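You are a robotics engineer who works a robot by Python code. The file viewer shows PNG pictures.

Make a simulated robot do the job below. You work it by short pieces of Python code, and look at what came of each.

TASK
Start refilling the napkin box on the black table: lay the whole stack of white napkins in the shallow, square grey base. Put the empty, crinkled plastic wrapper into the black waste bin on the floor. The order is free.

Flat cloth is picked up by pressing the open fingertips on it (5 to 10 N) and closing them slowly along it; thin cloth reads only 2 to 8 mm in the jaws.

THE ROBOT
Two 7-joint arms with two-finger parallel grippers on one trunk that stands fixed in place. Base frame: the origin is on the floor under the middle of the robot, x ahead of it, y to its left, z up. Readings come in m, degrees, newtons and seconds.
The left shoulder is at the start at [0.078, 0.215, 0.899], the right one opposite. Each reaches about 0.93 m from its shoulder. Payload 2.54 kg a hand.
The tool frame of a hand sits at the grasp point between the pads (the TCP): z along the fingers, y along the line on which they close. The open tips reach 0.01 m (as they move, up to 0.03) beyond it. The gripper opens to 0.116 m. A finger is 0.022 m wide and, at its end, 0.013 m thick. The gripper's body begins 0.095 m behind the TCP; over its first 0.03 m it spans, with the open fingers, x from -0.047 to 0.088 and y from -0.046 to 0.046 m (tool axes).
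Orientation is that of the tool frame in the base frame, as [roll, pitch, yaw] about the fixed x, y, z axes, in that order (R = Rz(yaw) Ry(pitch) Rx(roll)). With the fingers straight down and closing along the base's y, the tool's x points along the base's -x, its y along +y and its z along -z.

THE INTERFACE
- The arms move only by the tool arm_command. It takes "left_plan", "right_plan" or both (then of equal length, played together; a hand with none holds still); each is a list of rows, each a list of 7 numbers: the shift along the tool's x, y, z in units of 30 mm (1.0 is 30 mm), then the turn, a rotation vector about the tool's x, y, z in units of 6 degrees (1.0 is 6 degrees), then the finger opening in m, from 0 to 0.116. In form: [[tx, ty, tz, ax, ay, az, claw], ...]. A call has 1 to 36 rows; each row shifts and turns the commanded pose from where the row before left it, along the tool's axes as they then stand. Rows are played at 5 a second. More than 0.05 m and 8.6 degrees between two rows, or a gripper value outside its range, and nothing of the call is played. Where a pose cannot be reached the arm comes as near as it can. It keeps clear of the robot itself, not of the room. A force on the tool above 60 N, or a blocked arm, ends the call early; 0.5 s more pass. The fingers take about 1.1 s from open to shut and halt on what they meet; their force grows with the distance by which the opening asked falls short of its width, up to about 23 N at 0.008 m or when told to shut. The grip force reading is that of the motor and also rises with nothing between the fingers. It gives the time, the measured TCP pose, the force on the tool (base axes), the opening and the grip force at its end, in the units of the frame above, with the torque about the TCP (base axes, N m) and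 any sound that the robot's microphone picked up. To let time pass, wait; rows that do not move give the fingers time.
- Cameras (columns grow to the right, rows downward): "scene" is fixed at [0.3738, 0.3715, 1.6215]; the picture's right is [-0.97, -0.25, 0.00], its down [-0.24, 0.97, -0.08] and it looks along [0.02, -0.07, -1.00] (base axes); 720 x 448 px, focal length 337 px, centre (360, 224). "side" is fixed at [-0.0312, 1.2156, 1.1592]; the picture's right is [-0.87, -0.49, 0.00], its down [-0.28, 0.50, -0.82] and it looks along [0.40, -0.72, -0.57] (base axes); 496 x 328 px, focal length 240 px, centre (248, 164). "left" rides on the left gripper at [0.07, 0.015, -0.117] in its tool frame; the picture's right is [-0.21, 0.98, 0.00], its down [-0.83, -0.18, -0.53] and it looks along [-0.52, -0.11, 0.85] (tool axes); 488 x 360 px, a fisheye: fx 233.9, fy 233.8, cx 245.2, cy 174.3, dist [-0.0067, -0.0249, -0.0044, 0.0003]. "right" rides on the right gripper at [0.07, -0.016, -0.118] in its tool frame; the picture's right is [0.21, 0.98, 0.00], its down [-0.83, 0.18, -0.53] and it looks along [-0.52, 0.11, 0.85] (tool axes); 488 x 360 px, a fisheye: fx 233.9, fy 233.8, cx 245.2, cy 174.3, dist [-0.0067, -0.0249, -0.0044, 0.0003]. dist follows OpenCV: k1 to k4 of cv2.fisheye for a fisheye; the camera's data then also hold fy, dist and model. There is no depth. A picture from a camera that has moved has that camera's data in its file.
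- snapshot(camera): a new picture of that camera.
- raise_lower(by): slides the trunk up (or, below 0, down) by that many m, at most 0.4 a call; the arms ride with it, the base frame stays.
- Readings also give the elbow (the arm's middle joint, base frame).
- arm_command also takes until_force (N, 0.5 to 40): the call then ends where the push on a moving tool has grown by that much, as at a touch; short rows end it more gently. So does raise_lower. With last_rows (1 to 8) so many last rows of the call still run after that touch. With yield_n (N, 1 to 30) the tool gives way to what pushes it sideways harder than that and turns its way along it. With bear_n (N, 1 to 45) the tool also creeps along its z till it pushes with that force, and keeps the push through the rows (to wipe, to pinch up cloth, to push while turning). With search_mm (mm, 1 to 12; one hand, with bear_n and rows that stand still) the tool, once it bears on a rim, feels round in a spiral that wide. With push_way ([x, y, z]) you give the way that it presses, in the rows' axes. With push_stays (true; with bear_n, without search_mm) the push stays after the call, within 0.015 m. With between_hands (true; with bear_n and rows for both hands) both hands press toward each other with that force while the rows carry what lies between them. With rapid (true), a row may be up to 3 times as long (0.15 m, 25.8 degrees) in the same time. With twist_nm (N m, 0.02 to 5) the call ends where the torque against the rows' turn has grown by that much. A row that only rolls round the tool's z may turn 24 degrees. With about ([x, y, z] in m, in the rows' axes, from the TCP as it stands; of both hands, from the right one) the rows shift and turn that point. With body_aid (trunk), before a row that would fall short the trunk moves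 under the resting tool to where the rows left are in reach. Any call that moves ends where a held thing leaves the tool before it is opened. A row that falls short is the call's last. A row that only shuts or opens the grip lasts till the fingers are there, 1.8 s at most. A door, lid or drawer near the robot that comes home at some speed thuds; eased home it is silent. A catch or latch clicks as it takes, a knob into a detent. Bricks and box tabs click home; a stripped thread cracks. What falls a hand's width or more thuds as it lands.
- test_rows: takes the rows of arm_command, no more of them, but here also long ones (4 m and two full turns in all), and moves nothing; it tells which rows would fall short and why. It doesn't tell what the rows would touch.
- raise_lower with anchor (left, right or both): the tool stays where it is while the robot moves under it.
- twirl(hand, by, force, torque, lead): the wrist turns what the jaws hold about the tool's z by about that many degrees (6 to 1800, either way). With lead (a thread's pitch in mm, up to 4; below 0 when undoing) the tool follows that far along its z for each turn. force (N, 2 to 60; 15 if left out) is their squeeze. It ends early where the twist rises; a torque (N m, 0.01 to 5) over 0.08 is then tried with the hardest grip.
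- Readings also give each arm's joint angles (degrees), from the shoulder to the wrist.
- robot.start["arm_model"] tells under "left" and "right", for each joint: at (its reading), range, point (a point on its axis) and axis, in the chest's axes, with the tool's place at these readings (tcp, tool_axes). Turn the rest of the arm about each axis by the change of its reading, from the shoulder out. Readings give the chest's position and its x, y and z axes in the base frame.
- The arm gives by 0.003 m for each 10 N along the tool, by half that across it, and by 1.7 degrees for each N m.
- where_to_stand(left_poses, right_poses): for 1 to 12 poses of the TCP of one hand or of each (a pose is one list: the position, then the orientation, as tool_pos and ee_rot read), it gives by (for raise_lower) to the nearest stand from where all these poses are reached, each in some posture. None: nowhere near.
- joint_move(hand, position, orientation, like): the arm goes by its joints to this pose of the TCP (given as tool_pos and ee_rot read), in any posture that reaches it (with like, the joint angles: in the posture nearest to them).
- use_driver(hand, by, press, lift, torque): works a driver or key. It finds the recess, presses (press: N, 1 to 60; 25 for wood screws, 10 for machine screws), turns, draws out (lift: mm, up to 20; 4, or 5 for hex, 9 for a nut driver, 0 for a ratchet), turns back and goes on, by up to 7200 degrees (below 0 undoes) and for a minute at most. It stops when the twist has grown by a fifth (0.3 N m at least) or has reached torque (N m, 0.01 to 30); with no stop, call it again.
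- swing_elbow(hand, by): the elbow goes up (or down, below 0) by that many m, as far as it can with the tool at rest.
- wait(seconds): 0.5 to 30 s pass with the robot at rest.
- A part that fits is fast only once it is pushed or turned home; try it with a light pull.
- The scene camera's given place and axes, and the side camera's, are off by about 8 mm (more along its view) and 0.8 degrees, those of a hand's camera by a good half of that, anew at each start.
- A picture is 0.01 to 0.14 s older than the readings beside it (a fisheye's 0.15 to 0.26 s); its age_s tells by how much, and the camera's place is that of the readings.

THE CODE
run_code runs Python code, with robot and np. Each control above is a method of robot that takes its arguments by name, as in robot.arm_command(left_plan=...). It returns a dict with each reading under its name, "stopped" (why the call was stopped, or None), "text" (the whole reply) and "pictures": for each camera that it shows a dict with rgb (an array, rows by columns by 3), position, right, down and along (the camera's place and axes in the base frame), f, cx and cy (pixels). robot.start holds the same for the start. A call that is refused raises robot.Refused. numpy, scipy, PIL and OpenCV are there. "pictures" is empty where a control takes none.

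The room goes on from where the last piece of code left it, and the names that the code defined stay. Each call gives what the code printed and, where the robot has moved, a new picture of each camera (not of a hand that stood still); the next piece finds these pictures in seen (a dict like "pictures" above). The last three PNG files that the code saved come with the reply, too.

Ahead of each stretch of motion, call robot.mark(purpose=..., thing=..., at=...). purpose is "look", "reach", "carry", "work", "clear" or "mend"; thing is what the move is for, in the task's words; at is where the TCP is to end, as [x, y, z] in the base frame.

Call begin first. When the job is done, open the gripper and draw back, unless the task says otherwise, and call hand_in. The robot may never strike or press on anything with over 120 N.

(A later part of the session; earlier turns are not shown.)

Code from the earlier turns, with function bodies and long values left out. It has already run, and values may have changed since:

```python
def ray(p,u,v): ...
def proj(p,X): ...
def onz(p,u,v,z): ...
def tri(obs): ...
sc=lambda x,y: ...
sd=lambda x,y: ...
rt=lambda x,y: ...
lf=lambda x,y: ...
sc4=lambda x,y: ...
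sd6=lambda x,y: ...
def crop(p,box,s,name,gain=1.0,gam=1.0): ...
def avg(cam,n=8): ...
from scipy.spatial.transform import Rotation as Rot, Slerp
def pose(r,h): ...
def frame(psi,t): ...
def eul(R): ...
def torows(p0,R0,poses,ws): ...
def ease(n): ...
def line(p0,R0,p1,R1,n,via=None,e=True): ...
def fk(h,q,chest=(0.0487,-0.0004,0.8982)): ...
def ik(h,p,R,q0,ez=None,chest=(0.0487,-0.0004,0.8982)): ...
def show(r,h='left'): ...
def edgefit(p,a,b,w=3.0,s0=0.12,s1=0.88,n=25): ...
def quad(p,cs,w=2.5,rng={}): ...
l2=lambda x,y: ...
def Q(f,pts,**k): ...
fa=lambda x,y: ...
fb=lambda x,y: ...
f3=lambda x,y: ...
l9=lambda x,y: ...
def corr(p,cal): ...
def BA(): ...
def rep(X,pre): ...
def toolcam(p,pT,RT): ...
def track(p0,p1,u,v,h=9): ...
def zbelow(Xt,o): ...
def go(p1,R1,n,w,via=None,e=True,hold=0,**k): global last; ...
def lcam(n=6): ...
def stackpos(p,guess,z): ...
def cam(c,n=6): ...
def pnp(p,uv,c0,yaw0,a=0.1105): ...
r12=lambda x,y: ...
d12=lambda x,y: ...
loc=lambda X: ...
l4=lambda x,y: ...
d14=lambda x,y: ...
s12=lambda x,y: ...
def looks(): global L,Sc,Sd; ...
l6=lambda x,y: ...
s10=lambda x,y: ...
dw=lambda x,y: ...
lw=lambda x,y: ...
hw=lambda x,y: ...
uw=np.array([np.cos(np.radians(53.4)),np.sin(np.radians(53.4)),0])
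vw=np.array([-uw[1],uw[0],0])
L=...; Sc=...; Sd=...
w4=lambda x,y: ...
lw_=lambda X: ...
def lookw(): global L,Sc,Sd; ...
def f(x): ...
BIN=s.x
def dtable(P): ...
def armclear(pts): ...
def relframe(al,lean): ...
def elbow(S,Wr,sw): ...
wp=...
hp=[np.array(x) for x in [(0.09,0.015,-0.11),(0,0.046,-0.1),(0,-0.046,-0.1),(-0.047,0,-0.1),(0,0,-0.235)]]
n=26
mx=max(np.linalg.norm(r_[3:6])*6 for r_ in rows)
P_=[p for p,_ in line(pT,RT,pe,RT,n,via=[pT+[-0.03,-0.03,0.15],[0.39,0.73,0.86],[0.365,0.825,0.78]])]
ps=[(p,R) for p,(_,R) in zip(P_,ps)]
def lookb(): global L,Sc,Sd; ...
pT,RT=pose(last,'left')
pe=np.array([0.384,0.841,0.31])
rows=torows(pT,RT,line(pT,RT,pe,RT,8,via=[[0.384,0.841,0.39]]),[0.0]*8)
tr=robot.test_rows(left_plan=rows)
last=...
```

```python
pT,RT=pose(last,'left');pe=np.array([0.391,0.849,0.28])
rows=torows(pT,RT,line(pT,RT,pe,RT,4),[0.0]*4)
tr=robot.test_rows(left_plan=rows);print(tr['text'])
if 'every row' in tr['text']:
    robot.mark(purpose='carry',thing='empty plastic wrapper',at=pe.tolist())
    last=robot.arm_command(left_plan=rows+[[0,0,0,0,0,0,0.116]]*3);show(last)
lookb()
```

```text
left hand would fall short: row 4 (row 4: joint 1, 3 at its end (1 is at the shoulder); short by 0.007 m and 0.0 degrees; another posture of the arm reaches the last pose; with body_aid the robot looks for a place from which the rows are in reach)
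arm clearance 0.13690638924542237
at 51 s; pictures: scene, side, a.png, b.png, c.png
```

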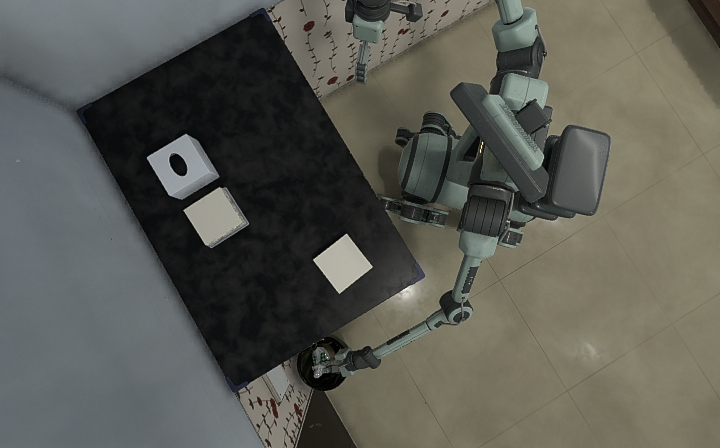

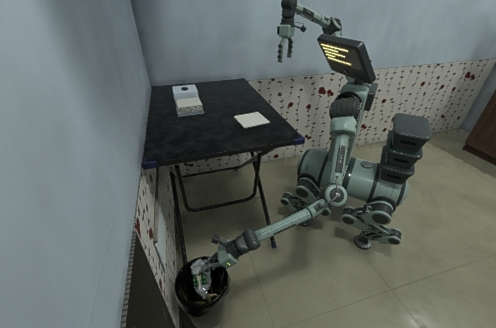

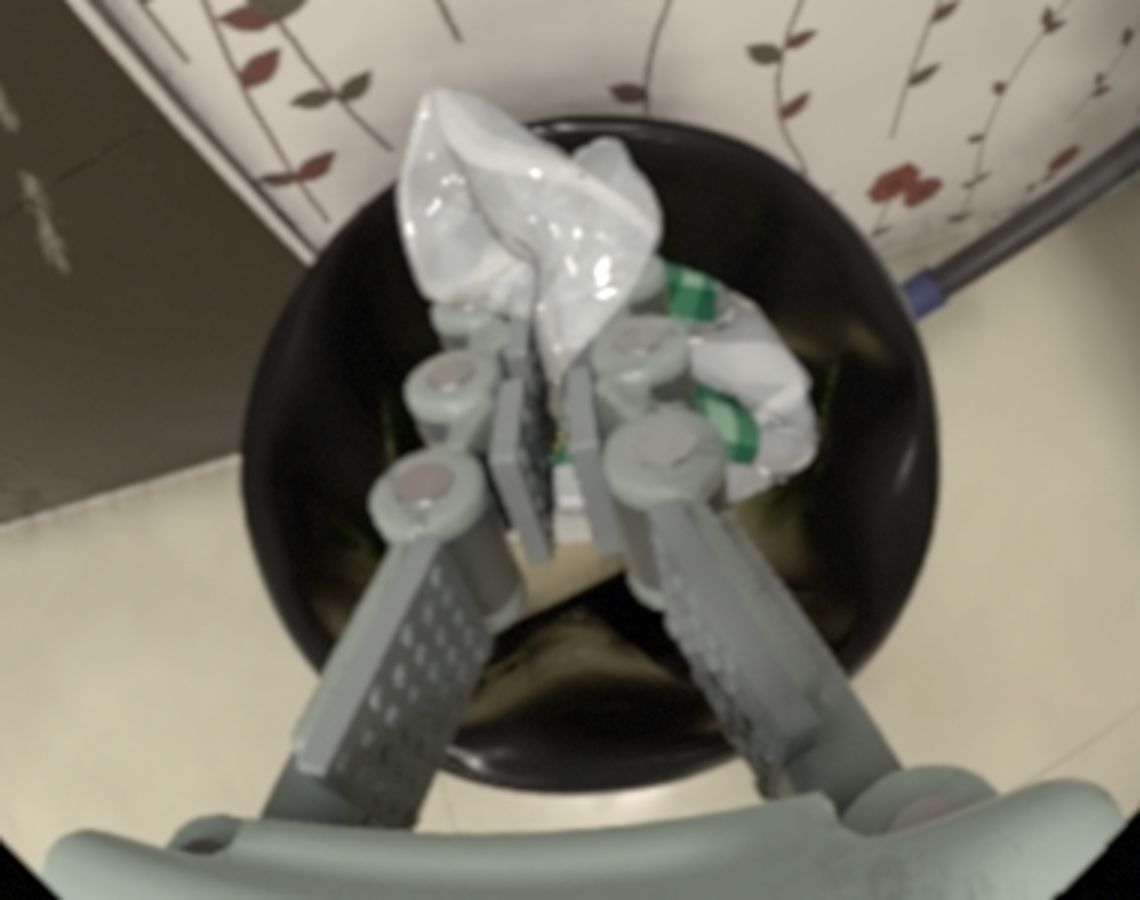

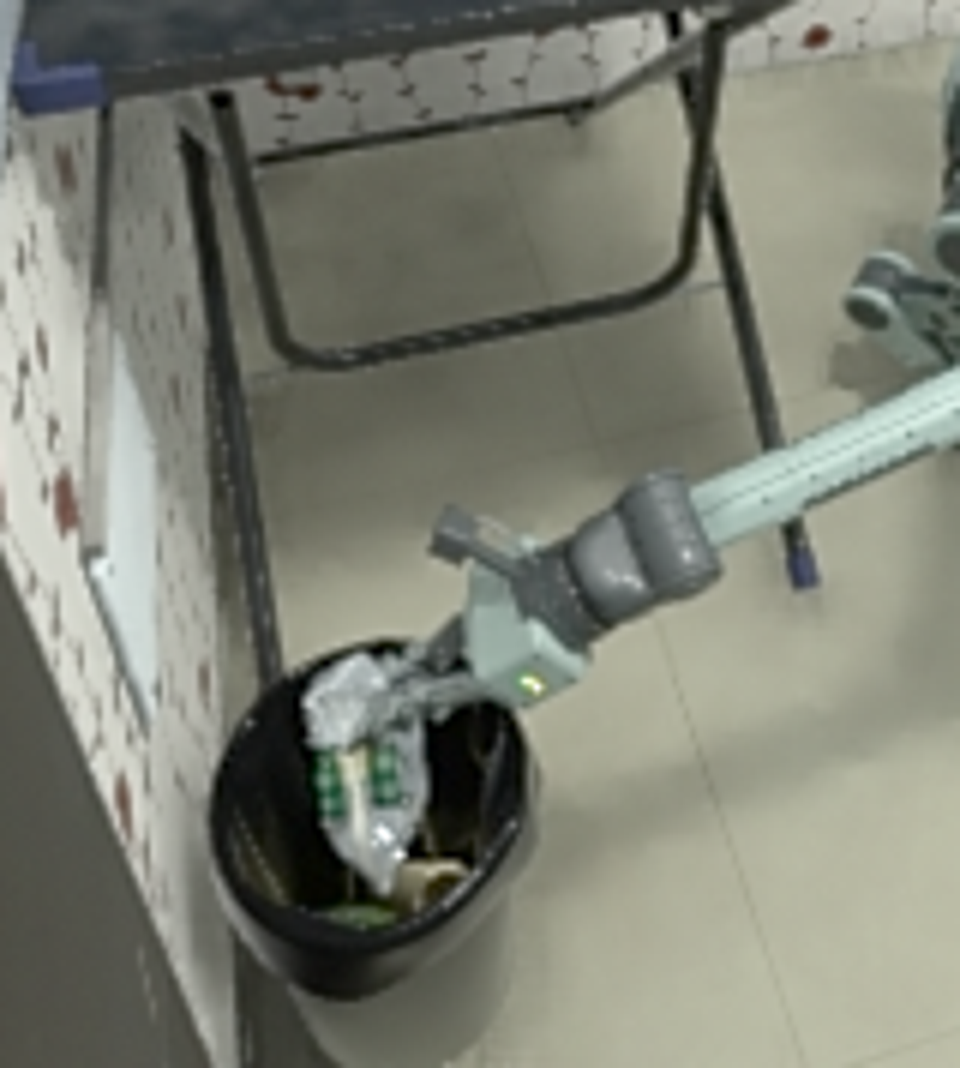

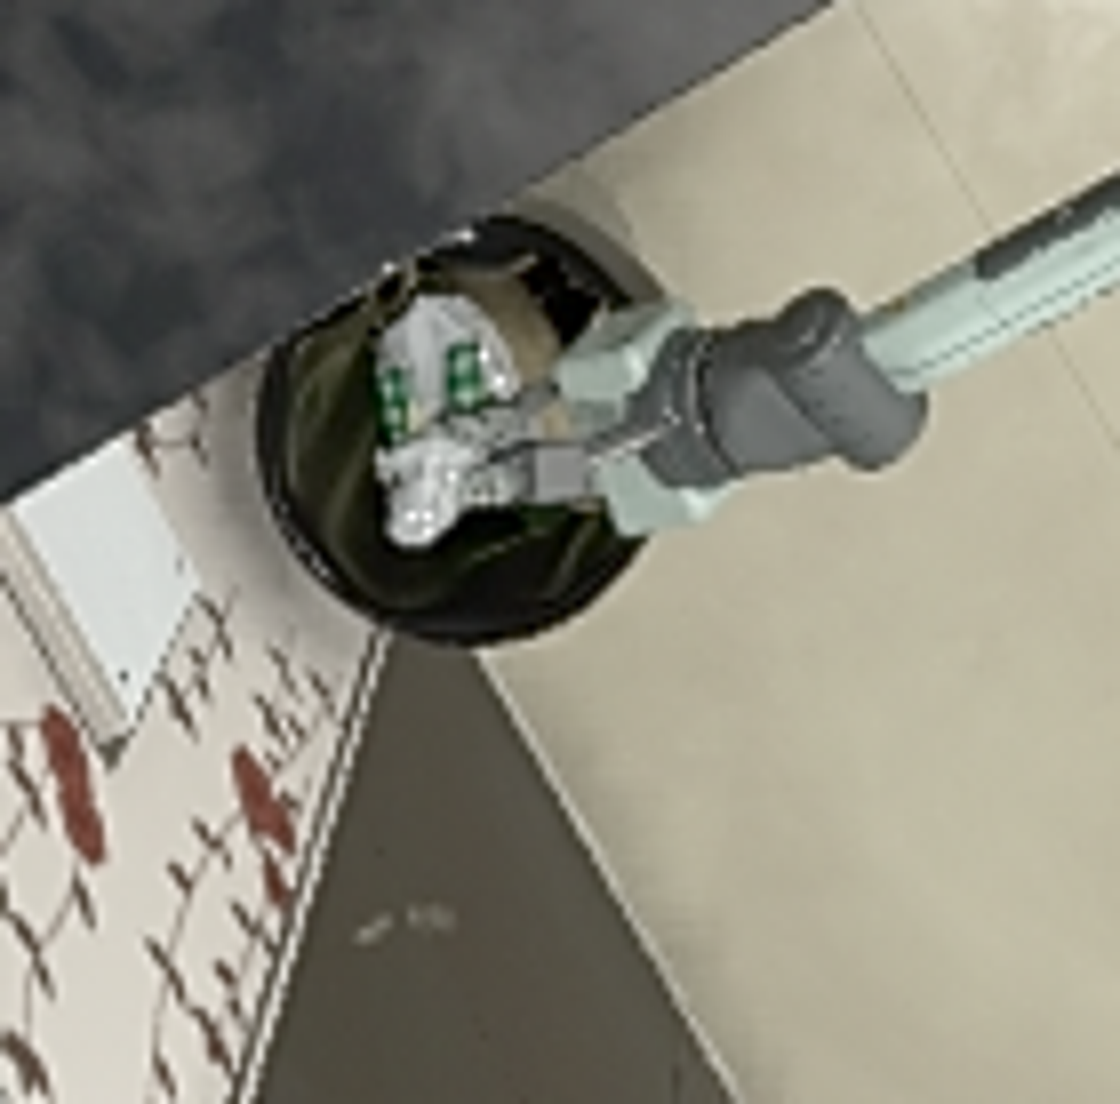

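```python
for pe,R1 in [([0.388,0.848,0.285],relframe(37,60)),([0.386,0.847,0.293],relframe(37,60)),([0.385,0.844,0.30],relframe(37,60))]:
    pe=np.array(pe);rows=torows(pT,RT,line(pT,RT,pe,R1,4),[0.0]*4)
    tr=robot.test_rows(left_plan=rows);print(tr['text'])
    if 'every row' in tr['text']:
        robot.mark(purpose='carry',thing='empty plastic wrapper',at=pe.tolist())
        last=robot.arm_command(left_plan=rows+[[0,0,0,0,0,0,0.116]]*3);show(last);print(last['text'][-200:]);break
lookb()
```

```text
every row is in reach
None t 54.0 
 left_tool_pos: [0.3858, 0.849, 0.284] 
 left_ee_rot: [179.9, -59.9, 37.0] 
 left_contact_force: [-0.1, -1.0, -0.5] 
 left_mean force: [0.23, -0.09, -0.08] 
 left_moment: [0.02, 0.04, 0.0] 
 left_width: 0.1161 
 left_finger_force: 0.2 
 left_joint angles: [169.7, 136.9, -146.4, 46.4, -83.4, 18.8, -59.4] 
 left_elbow: [0.0481, 0.4621, 0.5295] 
 left joints allow a turn about the tool's z of: [110.0, -230.0] 
 chest position: [0.0491, 0.0005, 0.7752]
low a turn about the tool's z of: [110.0, -230.0]
trunk travel left (down, up): [-0.012, 0.278]
chest position: [0.0491, 0.0005, 0.7752]
chest axes: [[1.0, 0.0, 0.0], [0.0, 1.0, 0.0], [0.0, 0.0, 1.0]]
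arm clearance 0.12550001008155706
at 54 s; pictures: scene, left, side, a.png, b.png, c.png
```

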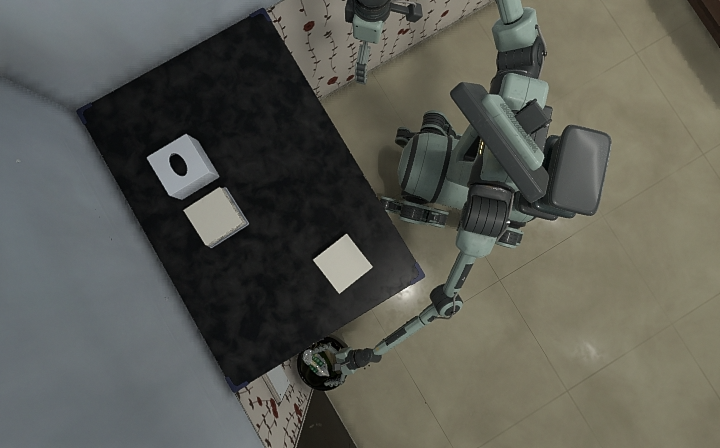

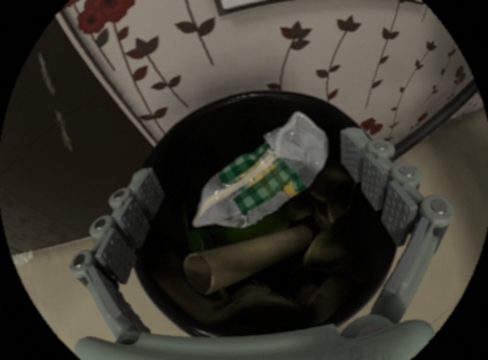

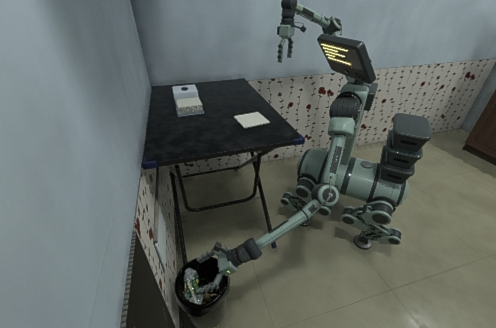

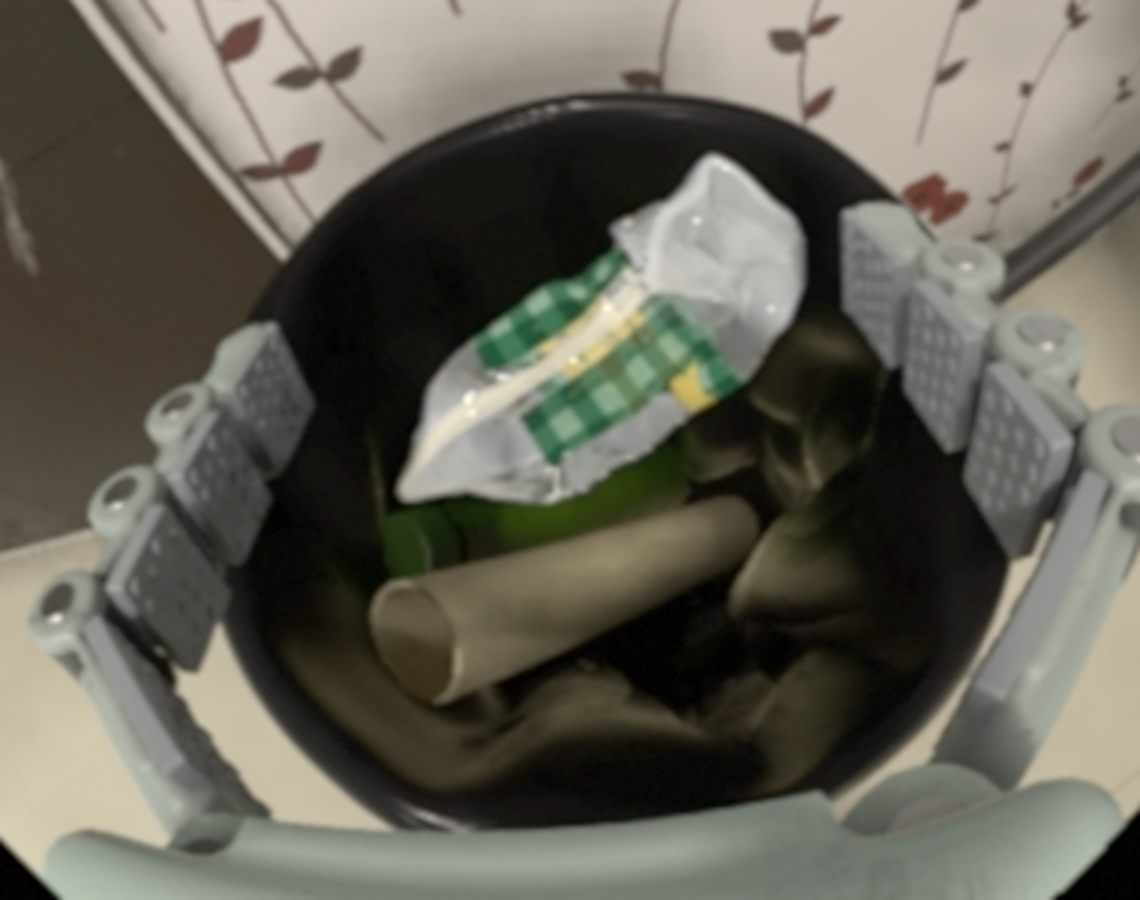

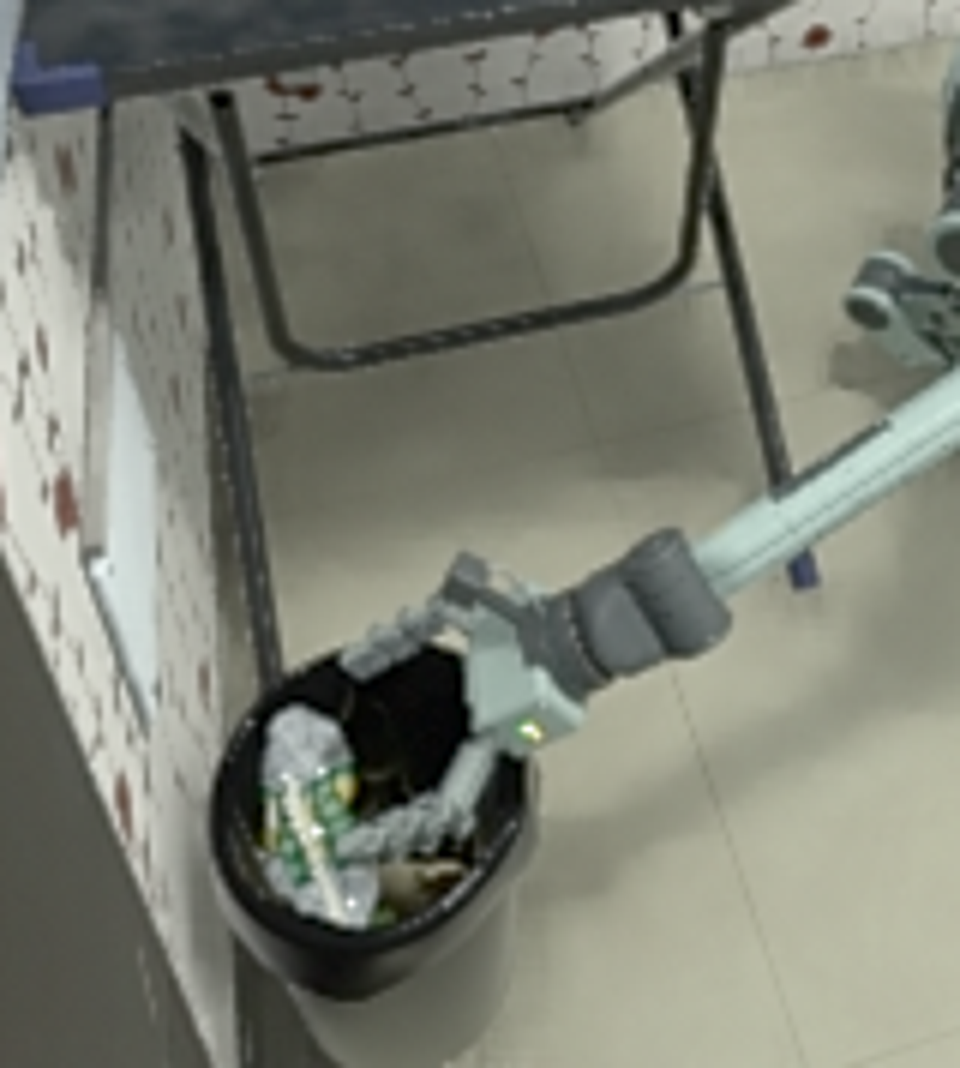

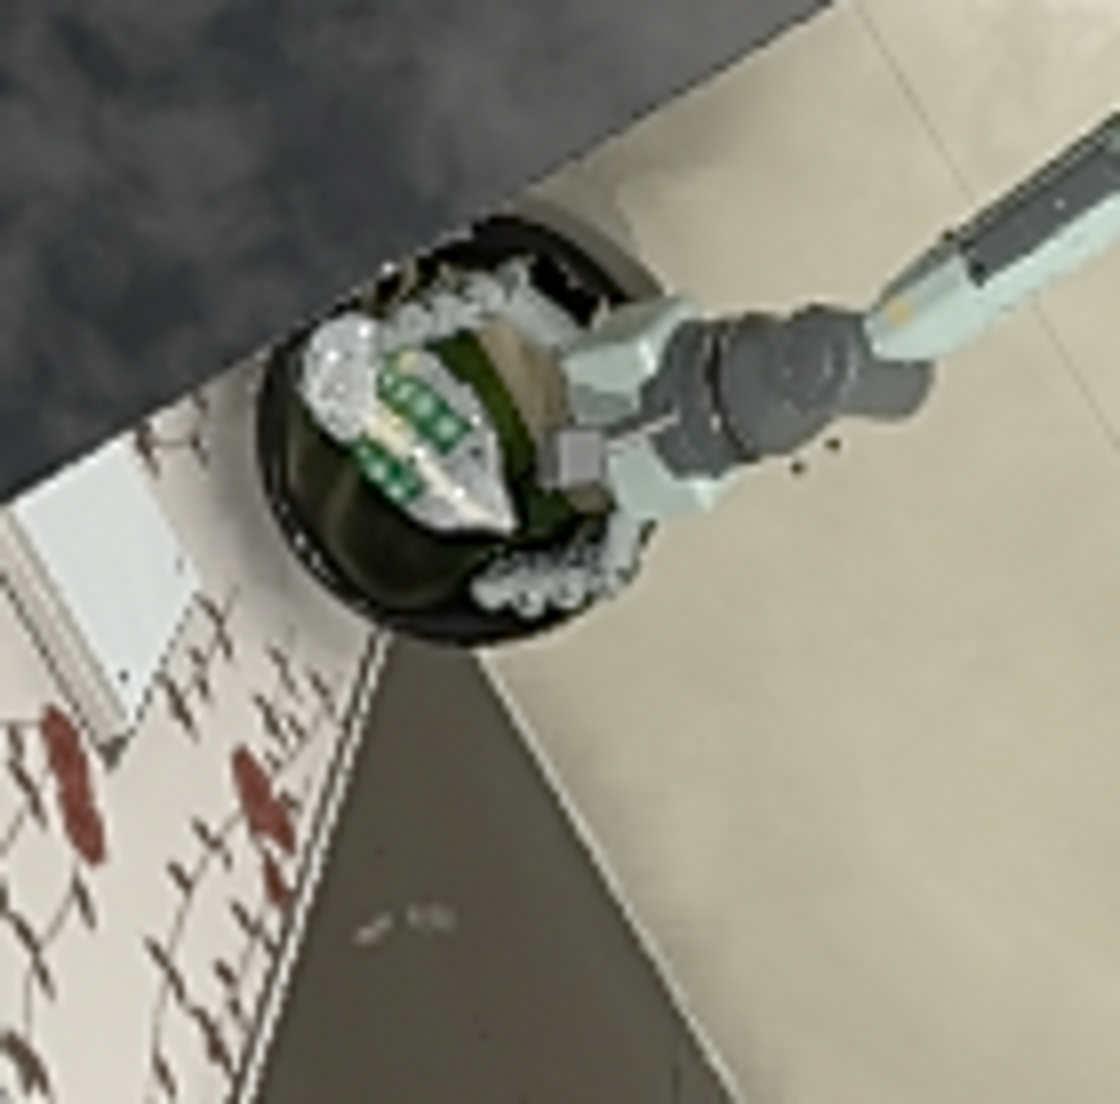

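```python
a3=lambda x,y:(L,60+x/3,60+y/3);b6=lambda x,y:(Sd,140+x/6,150+y/6);c8=lambda x,y:(Sc,265+x/8,310+y/8)
print(tri([a3(715,157),b6(290,708),c8(305,360)]))
print(tri([a3(648,278),b6(282,778),c8(355,425)]))
print(tri([a3(400,498),b6(352,926),c8(515,530)]))
print(tri([a3(550,460),c8(455,447)]))
lookb()
```

```text
(array([0.4647, 0.8381, 0.2489]), [[12.0, 3.8], [-1.2, 0.3], [0.8, 2.1]])
(array([0.4417, 0.8637, 0.2185]), [[-2.4, -5.8], [1.4, 0.6], [-0.4, -0.8]])
(array([0.3496, 0.9065, 0.1927]), [[-0.7, -5.9], [2.0, 0.3], [-0.6, -0.1]])
(array([0.3877, 0.8847, 0.1486]), [[-3.0, -2.0], [0.3, -1.0]])
arm clearance 0.12550001008155706
at 54 s; pictures: a.png, b.png, c.png
```

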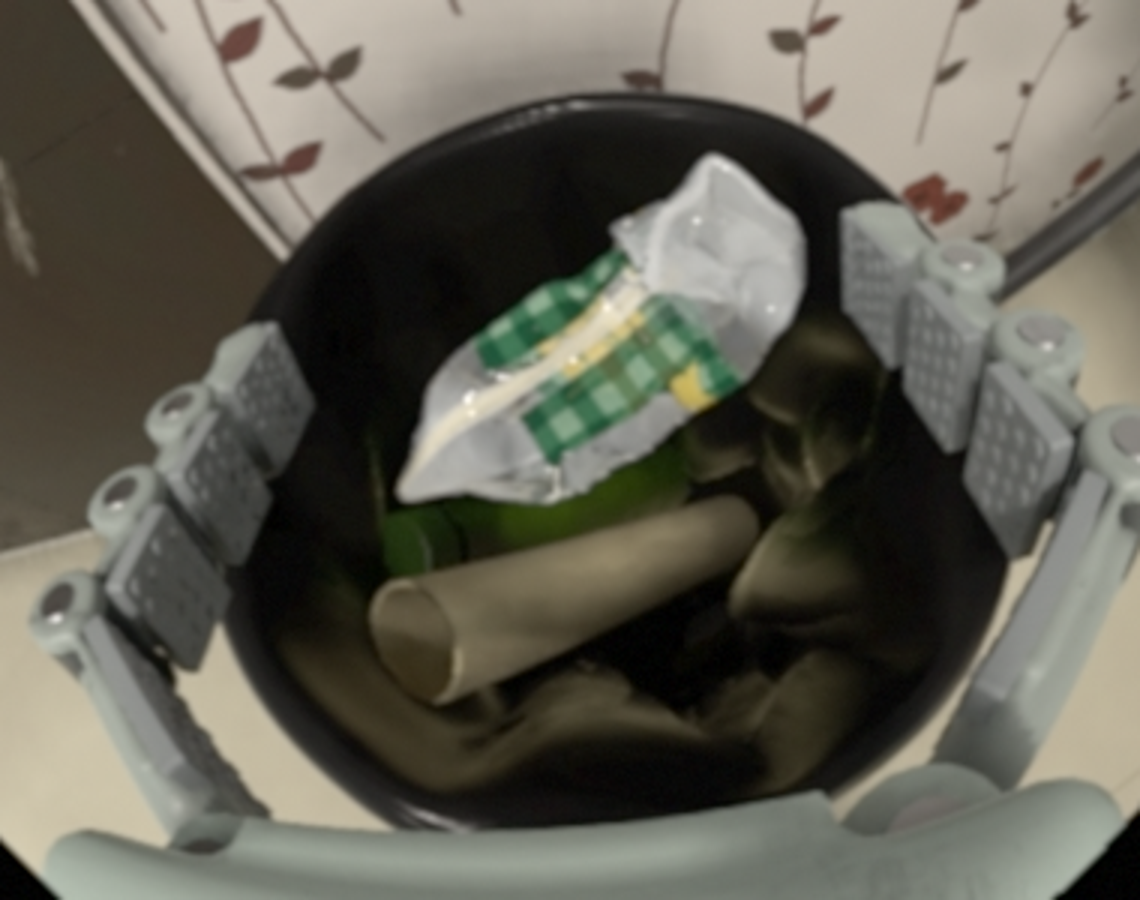

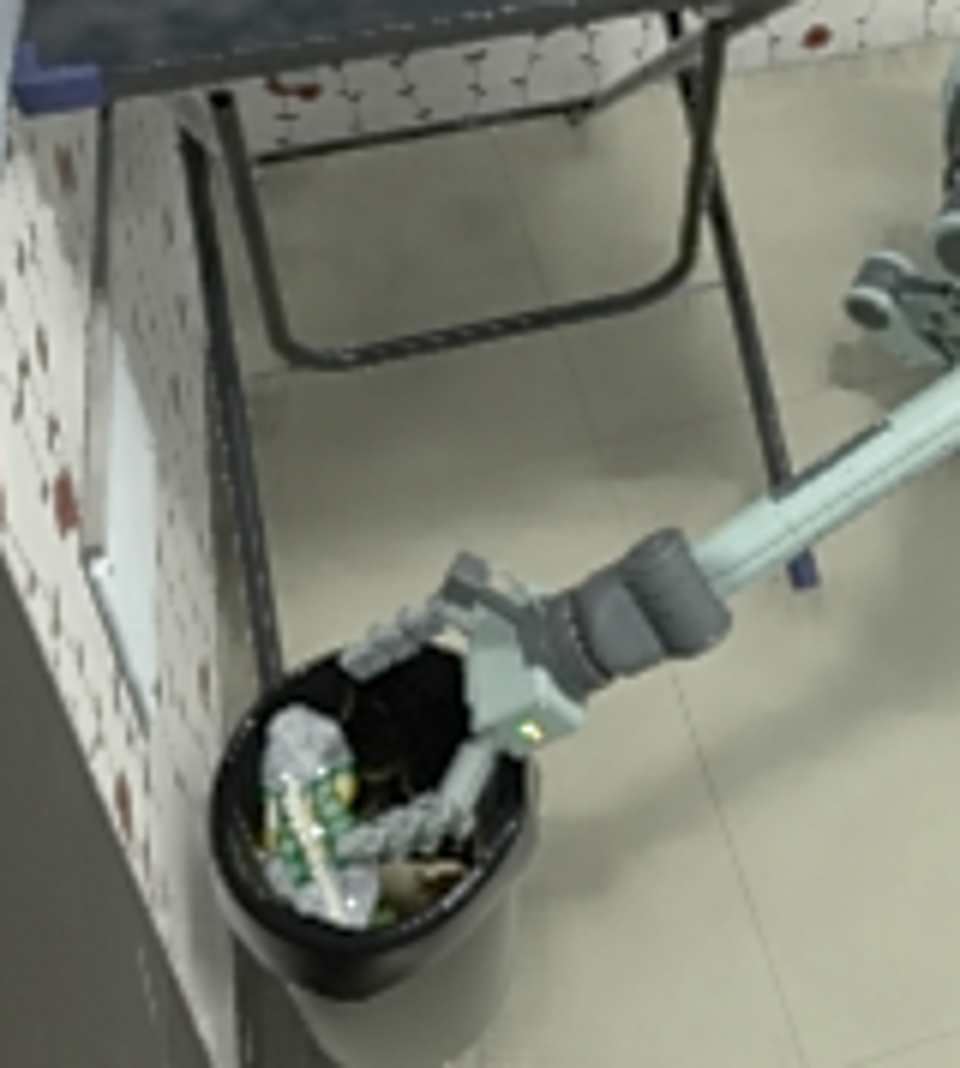

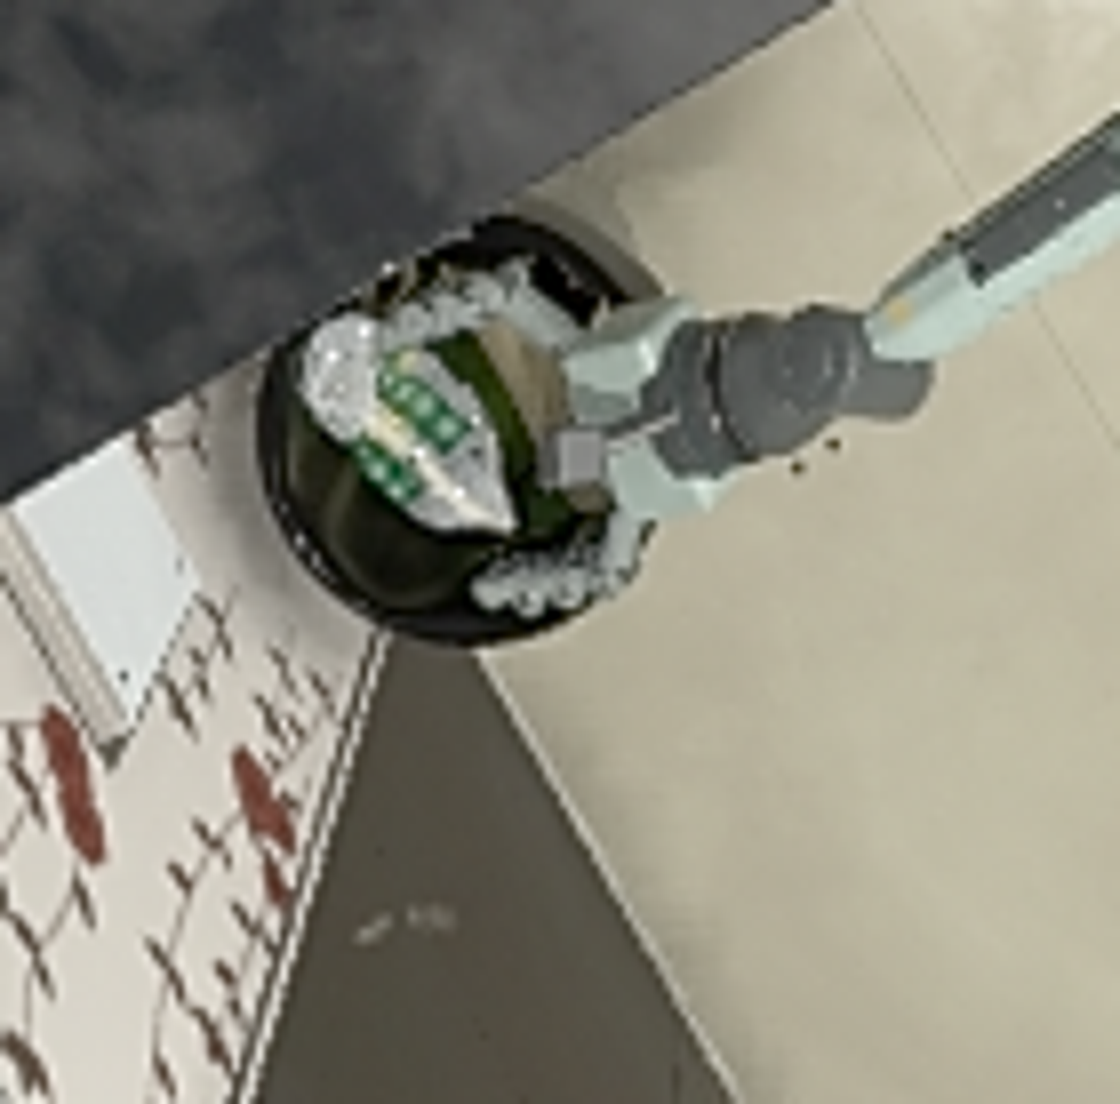

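```python
pT,RT=pose(last,'left');Lbin=L
robot.mark(purpose='clear',thing='empty plastic wrapper',at=(pT+[0,0,0.18]).tolist())
last=robot.raise_lower(by=0.18);show(last)
lookb();crop(Sc,(130,120,380,300),5,'c.png',1.1,0.9)
```

```text
None t 56.8 
 left_tool_pos: [0.3857, 0.8505, 0.4634] 
 left_ee_rot: [179.9, -59.9, 37.1] 
 left_contact_force: [-0.4, 0.5, 0.0] 
 left_moment: [0.0, 0.0, 0.0] 
 left_width: 0.1161 
 left_finger_force: 0.0 
 left_joint angles: [169.8, 136.8, -146.5, 46.2, -83.1, 18.7, -59.6] 
 left_elbow: [0.0507, 0.4642, 0.7084] 
 chest position: [0.0482, 0.0003, 0.9545]
arm clearance 0.12546106981960647
at 57 s; pictures: scene, right, left, side, a.png, b.png, c.png
```

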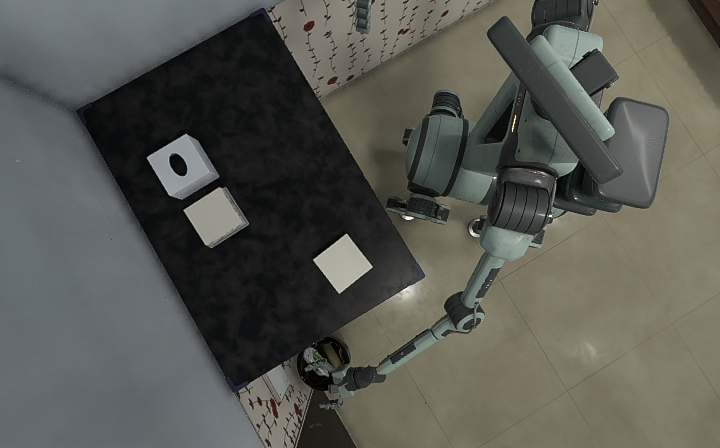

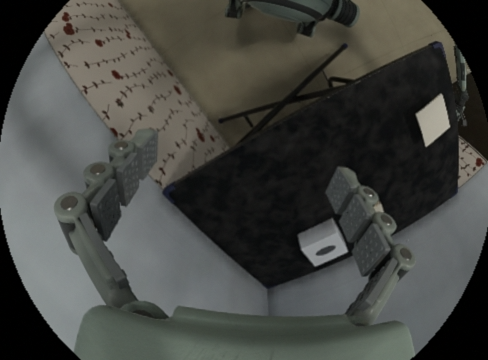

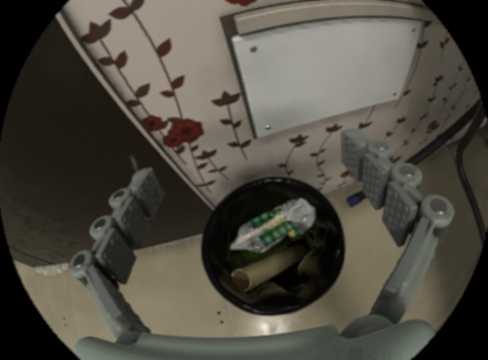

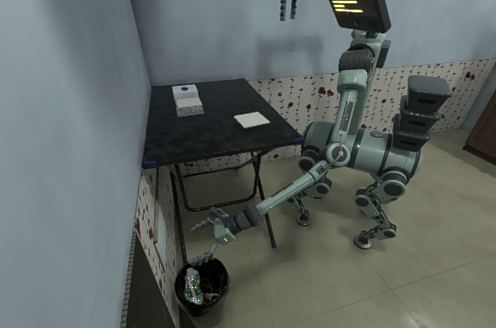

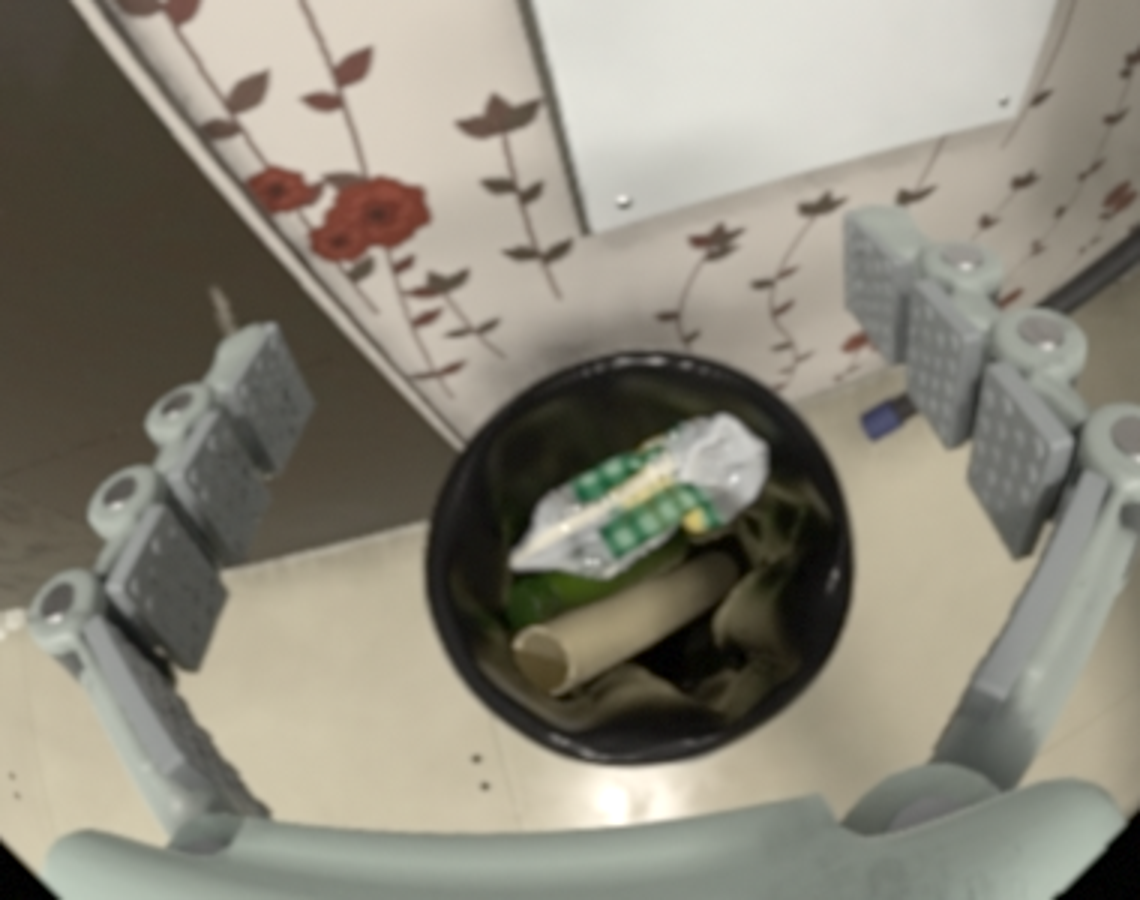

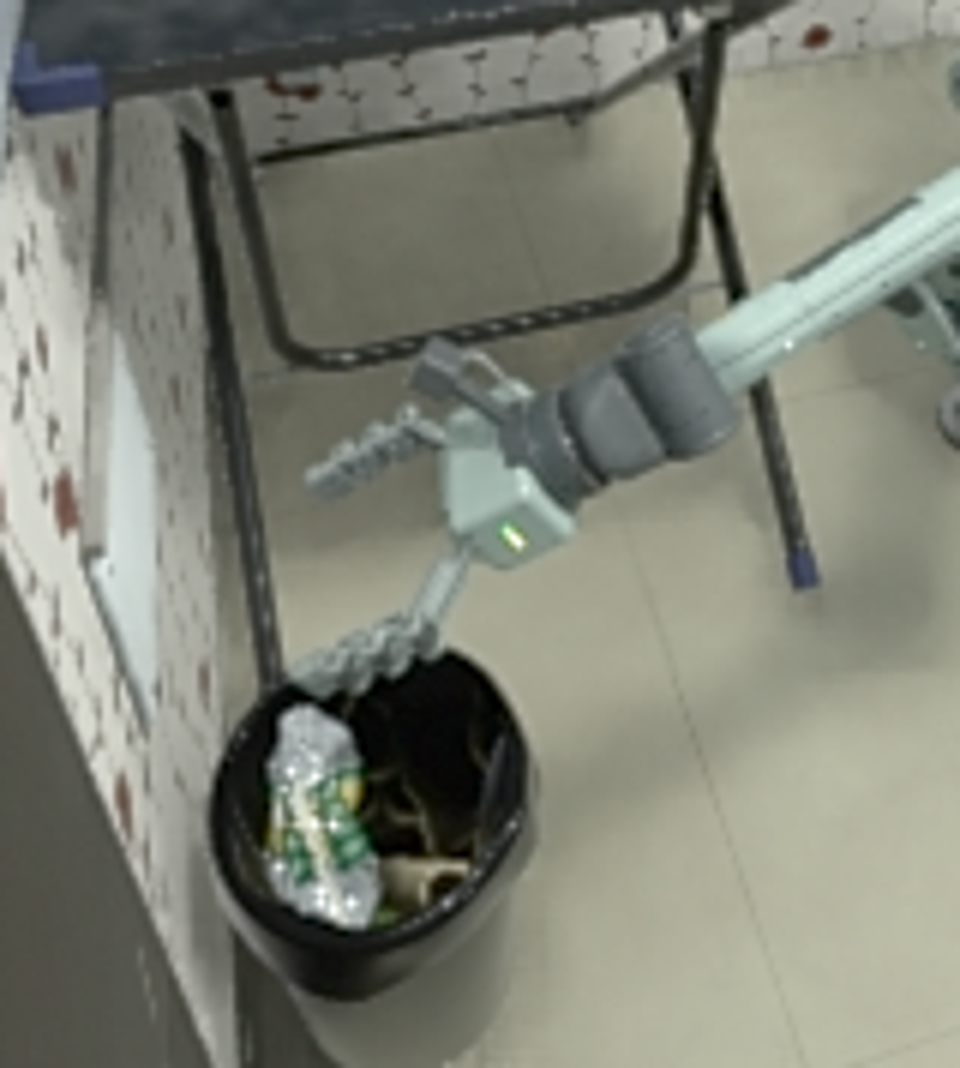

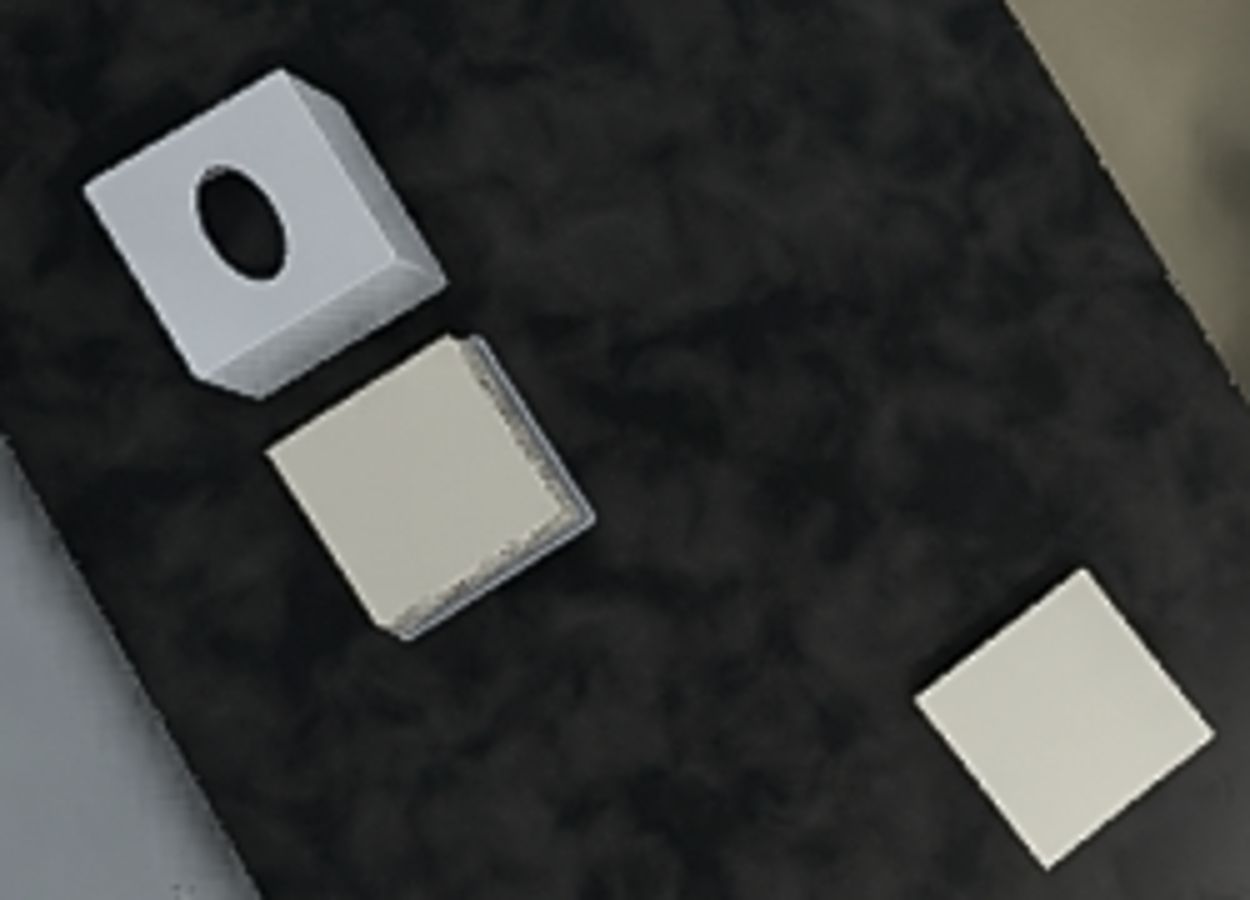

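Request:
hand_in()

```text
Handed in.
```

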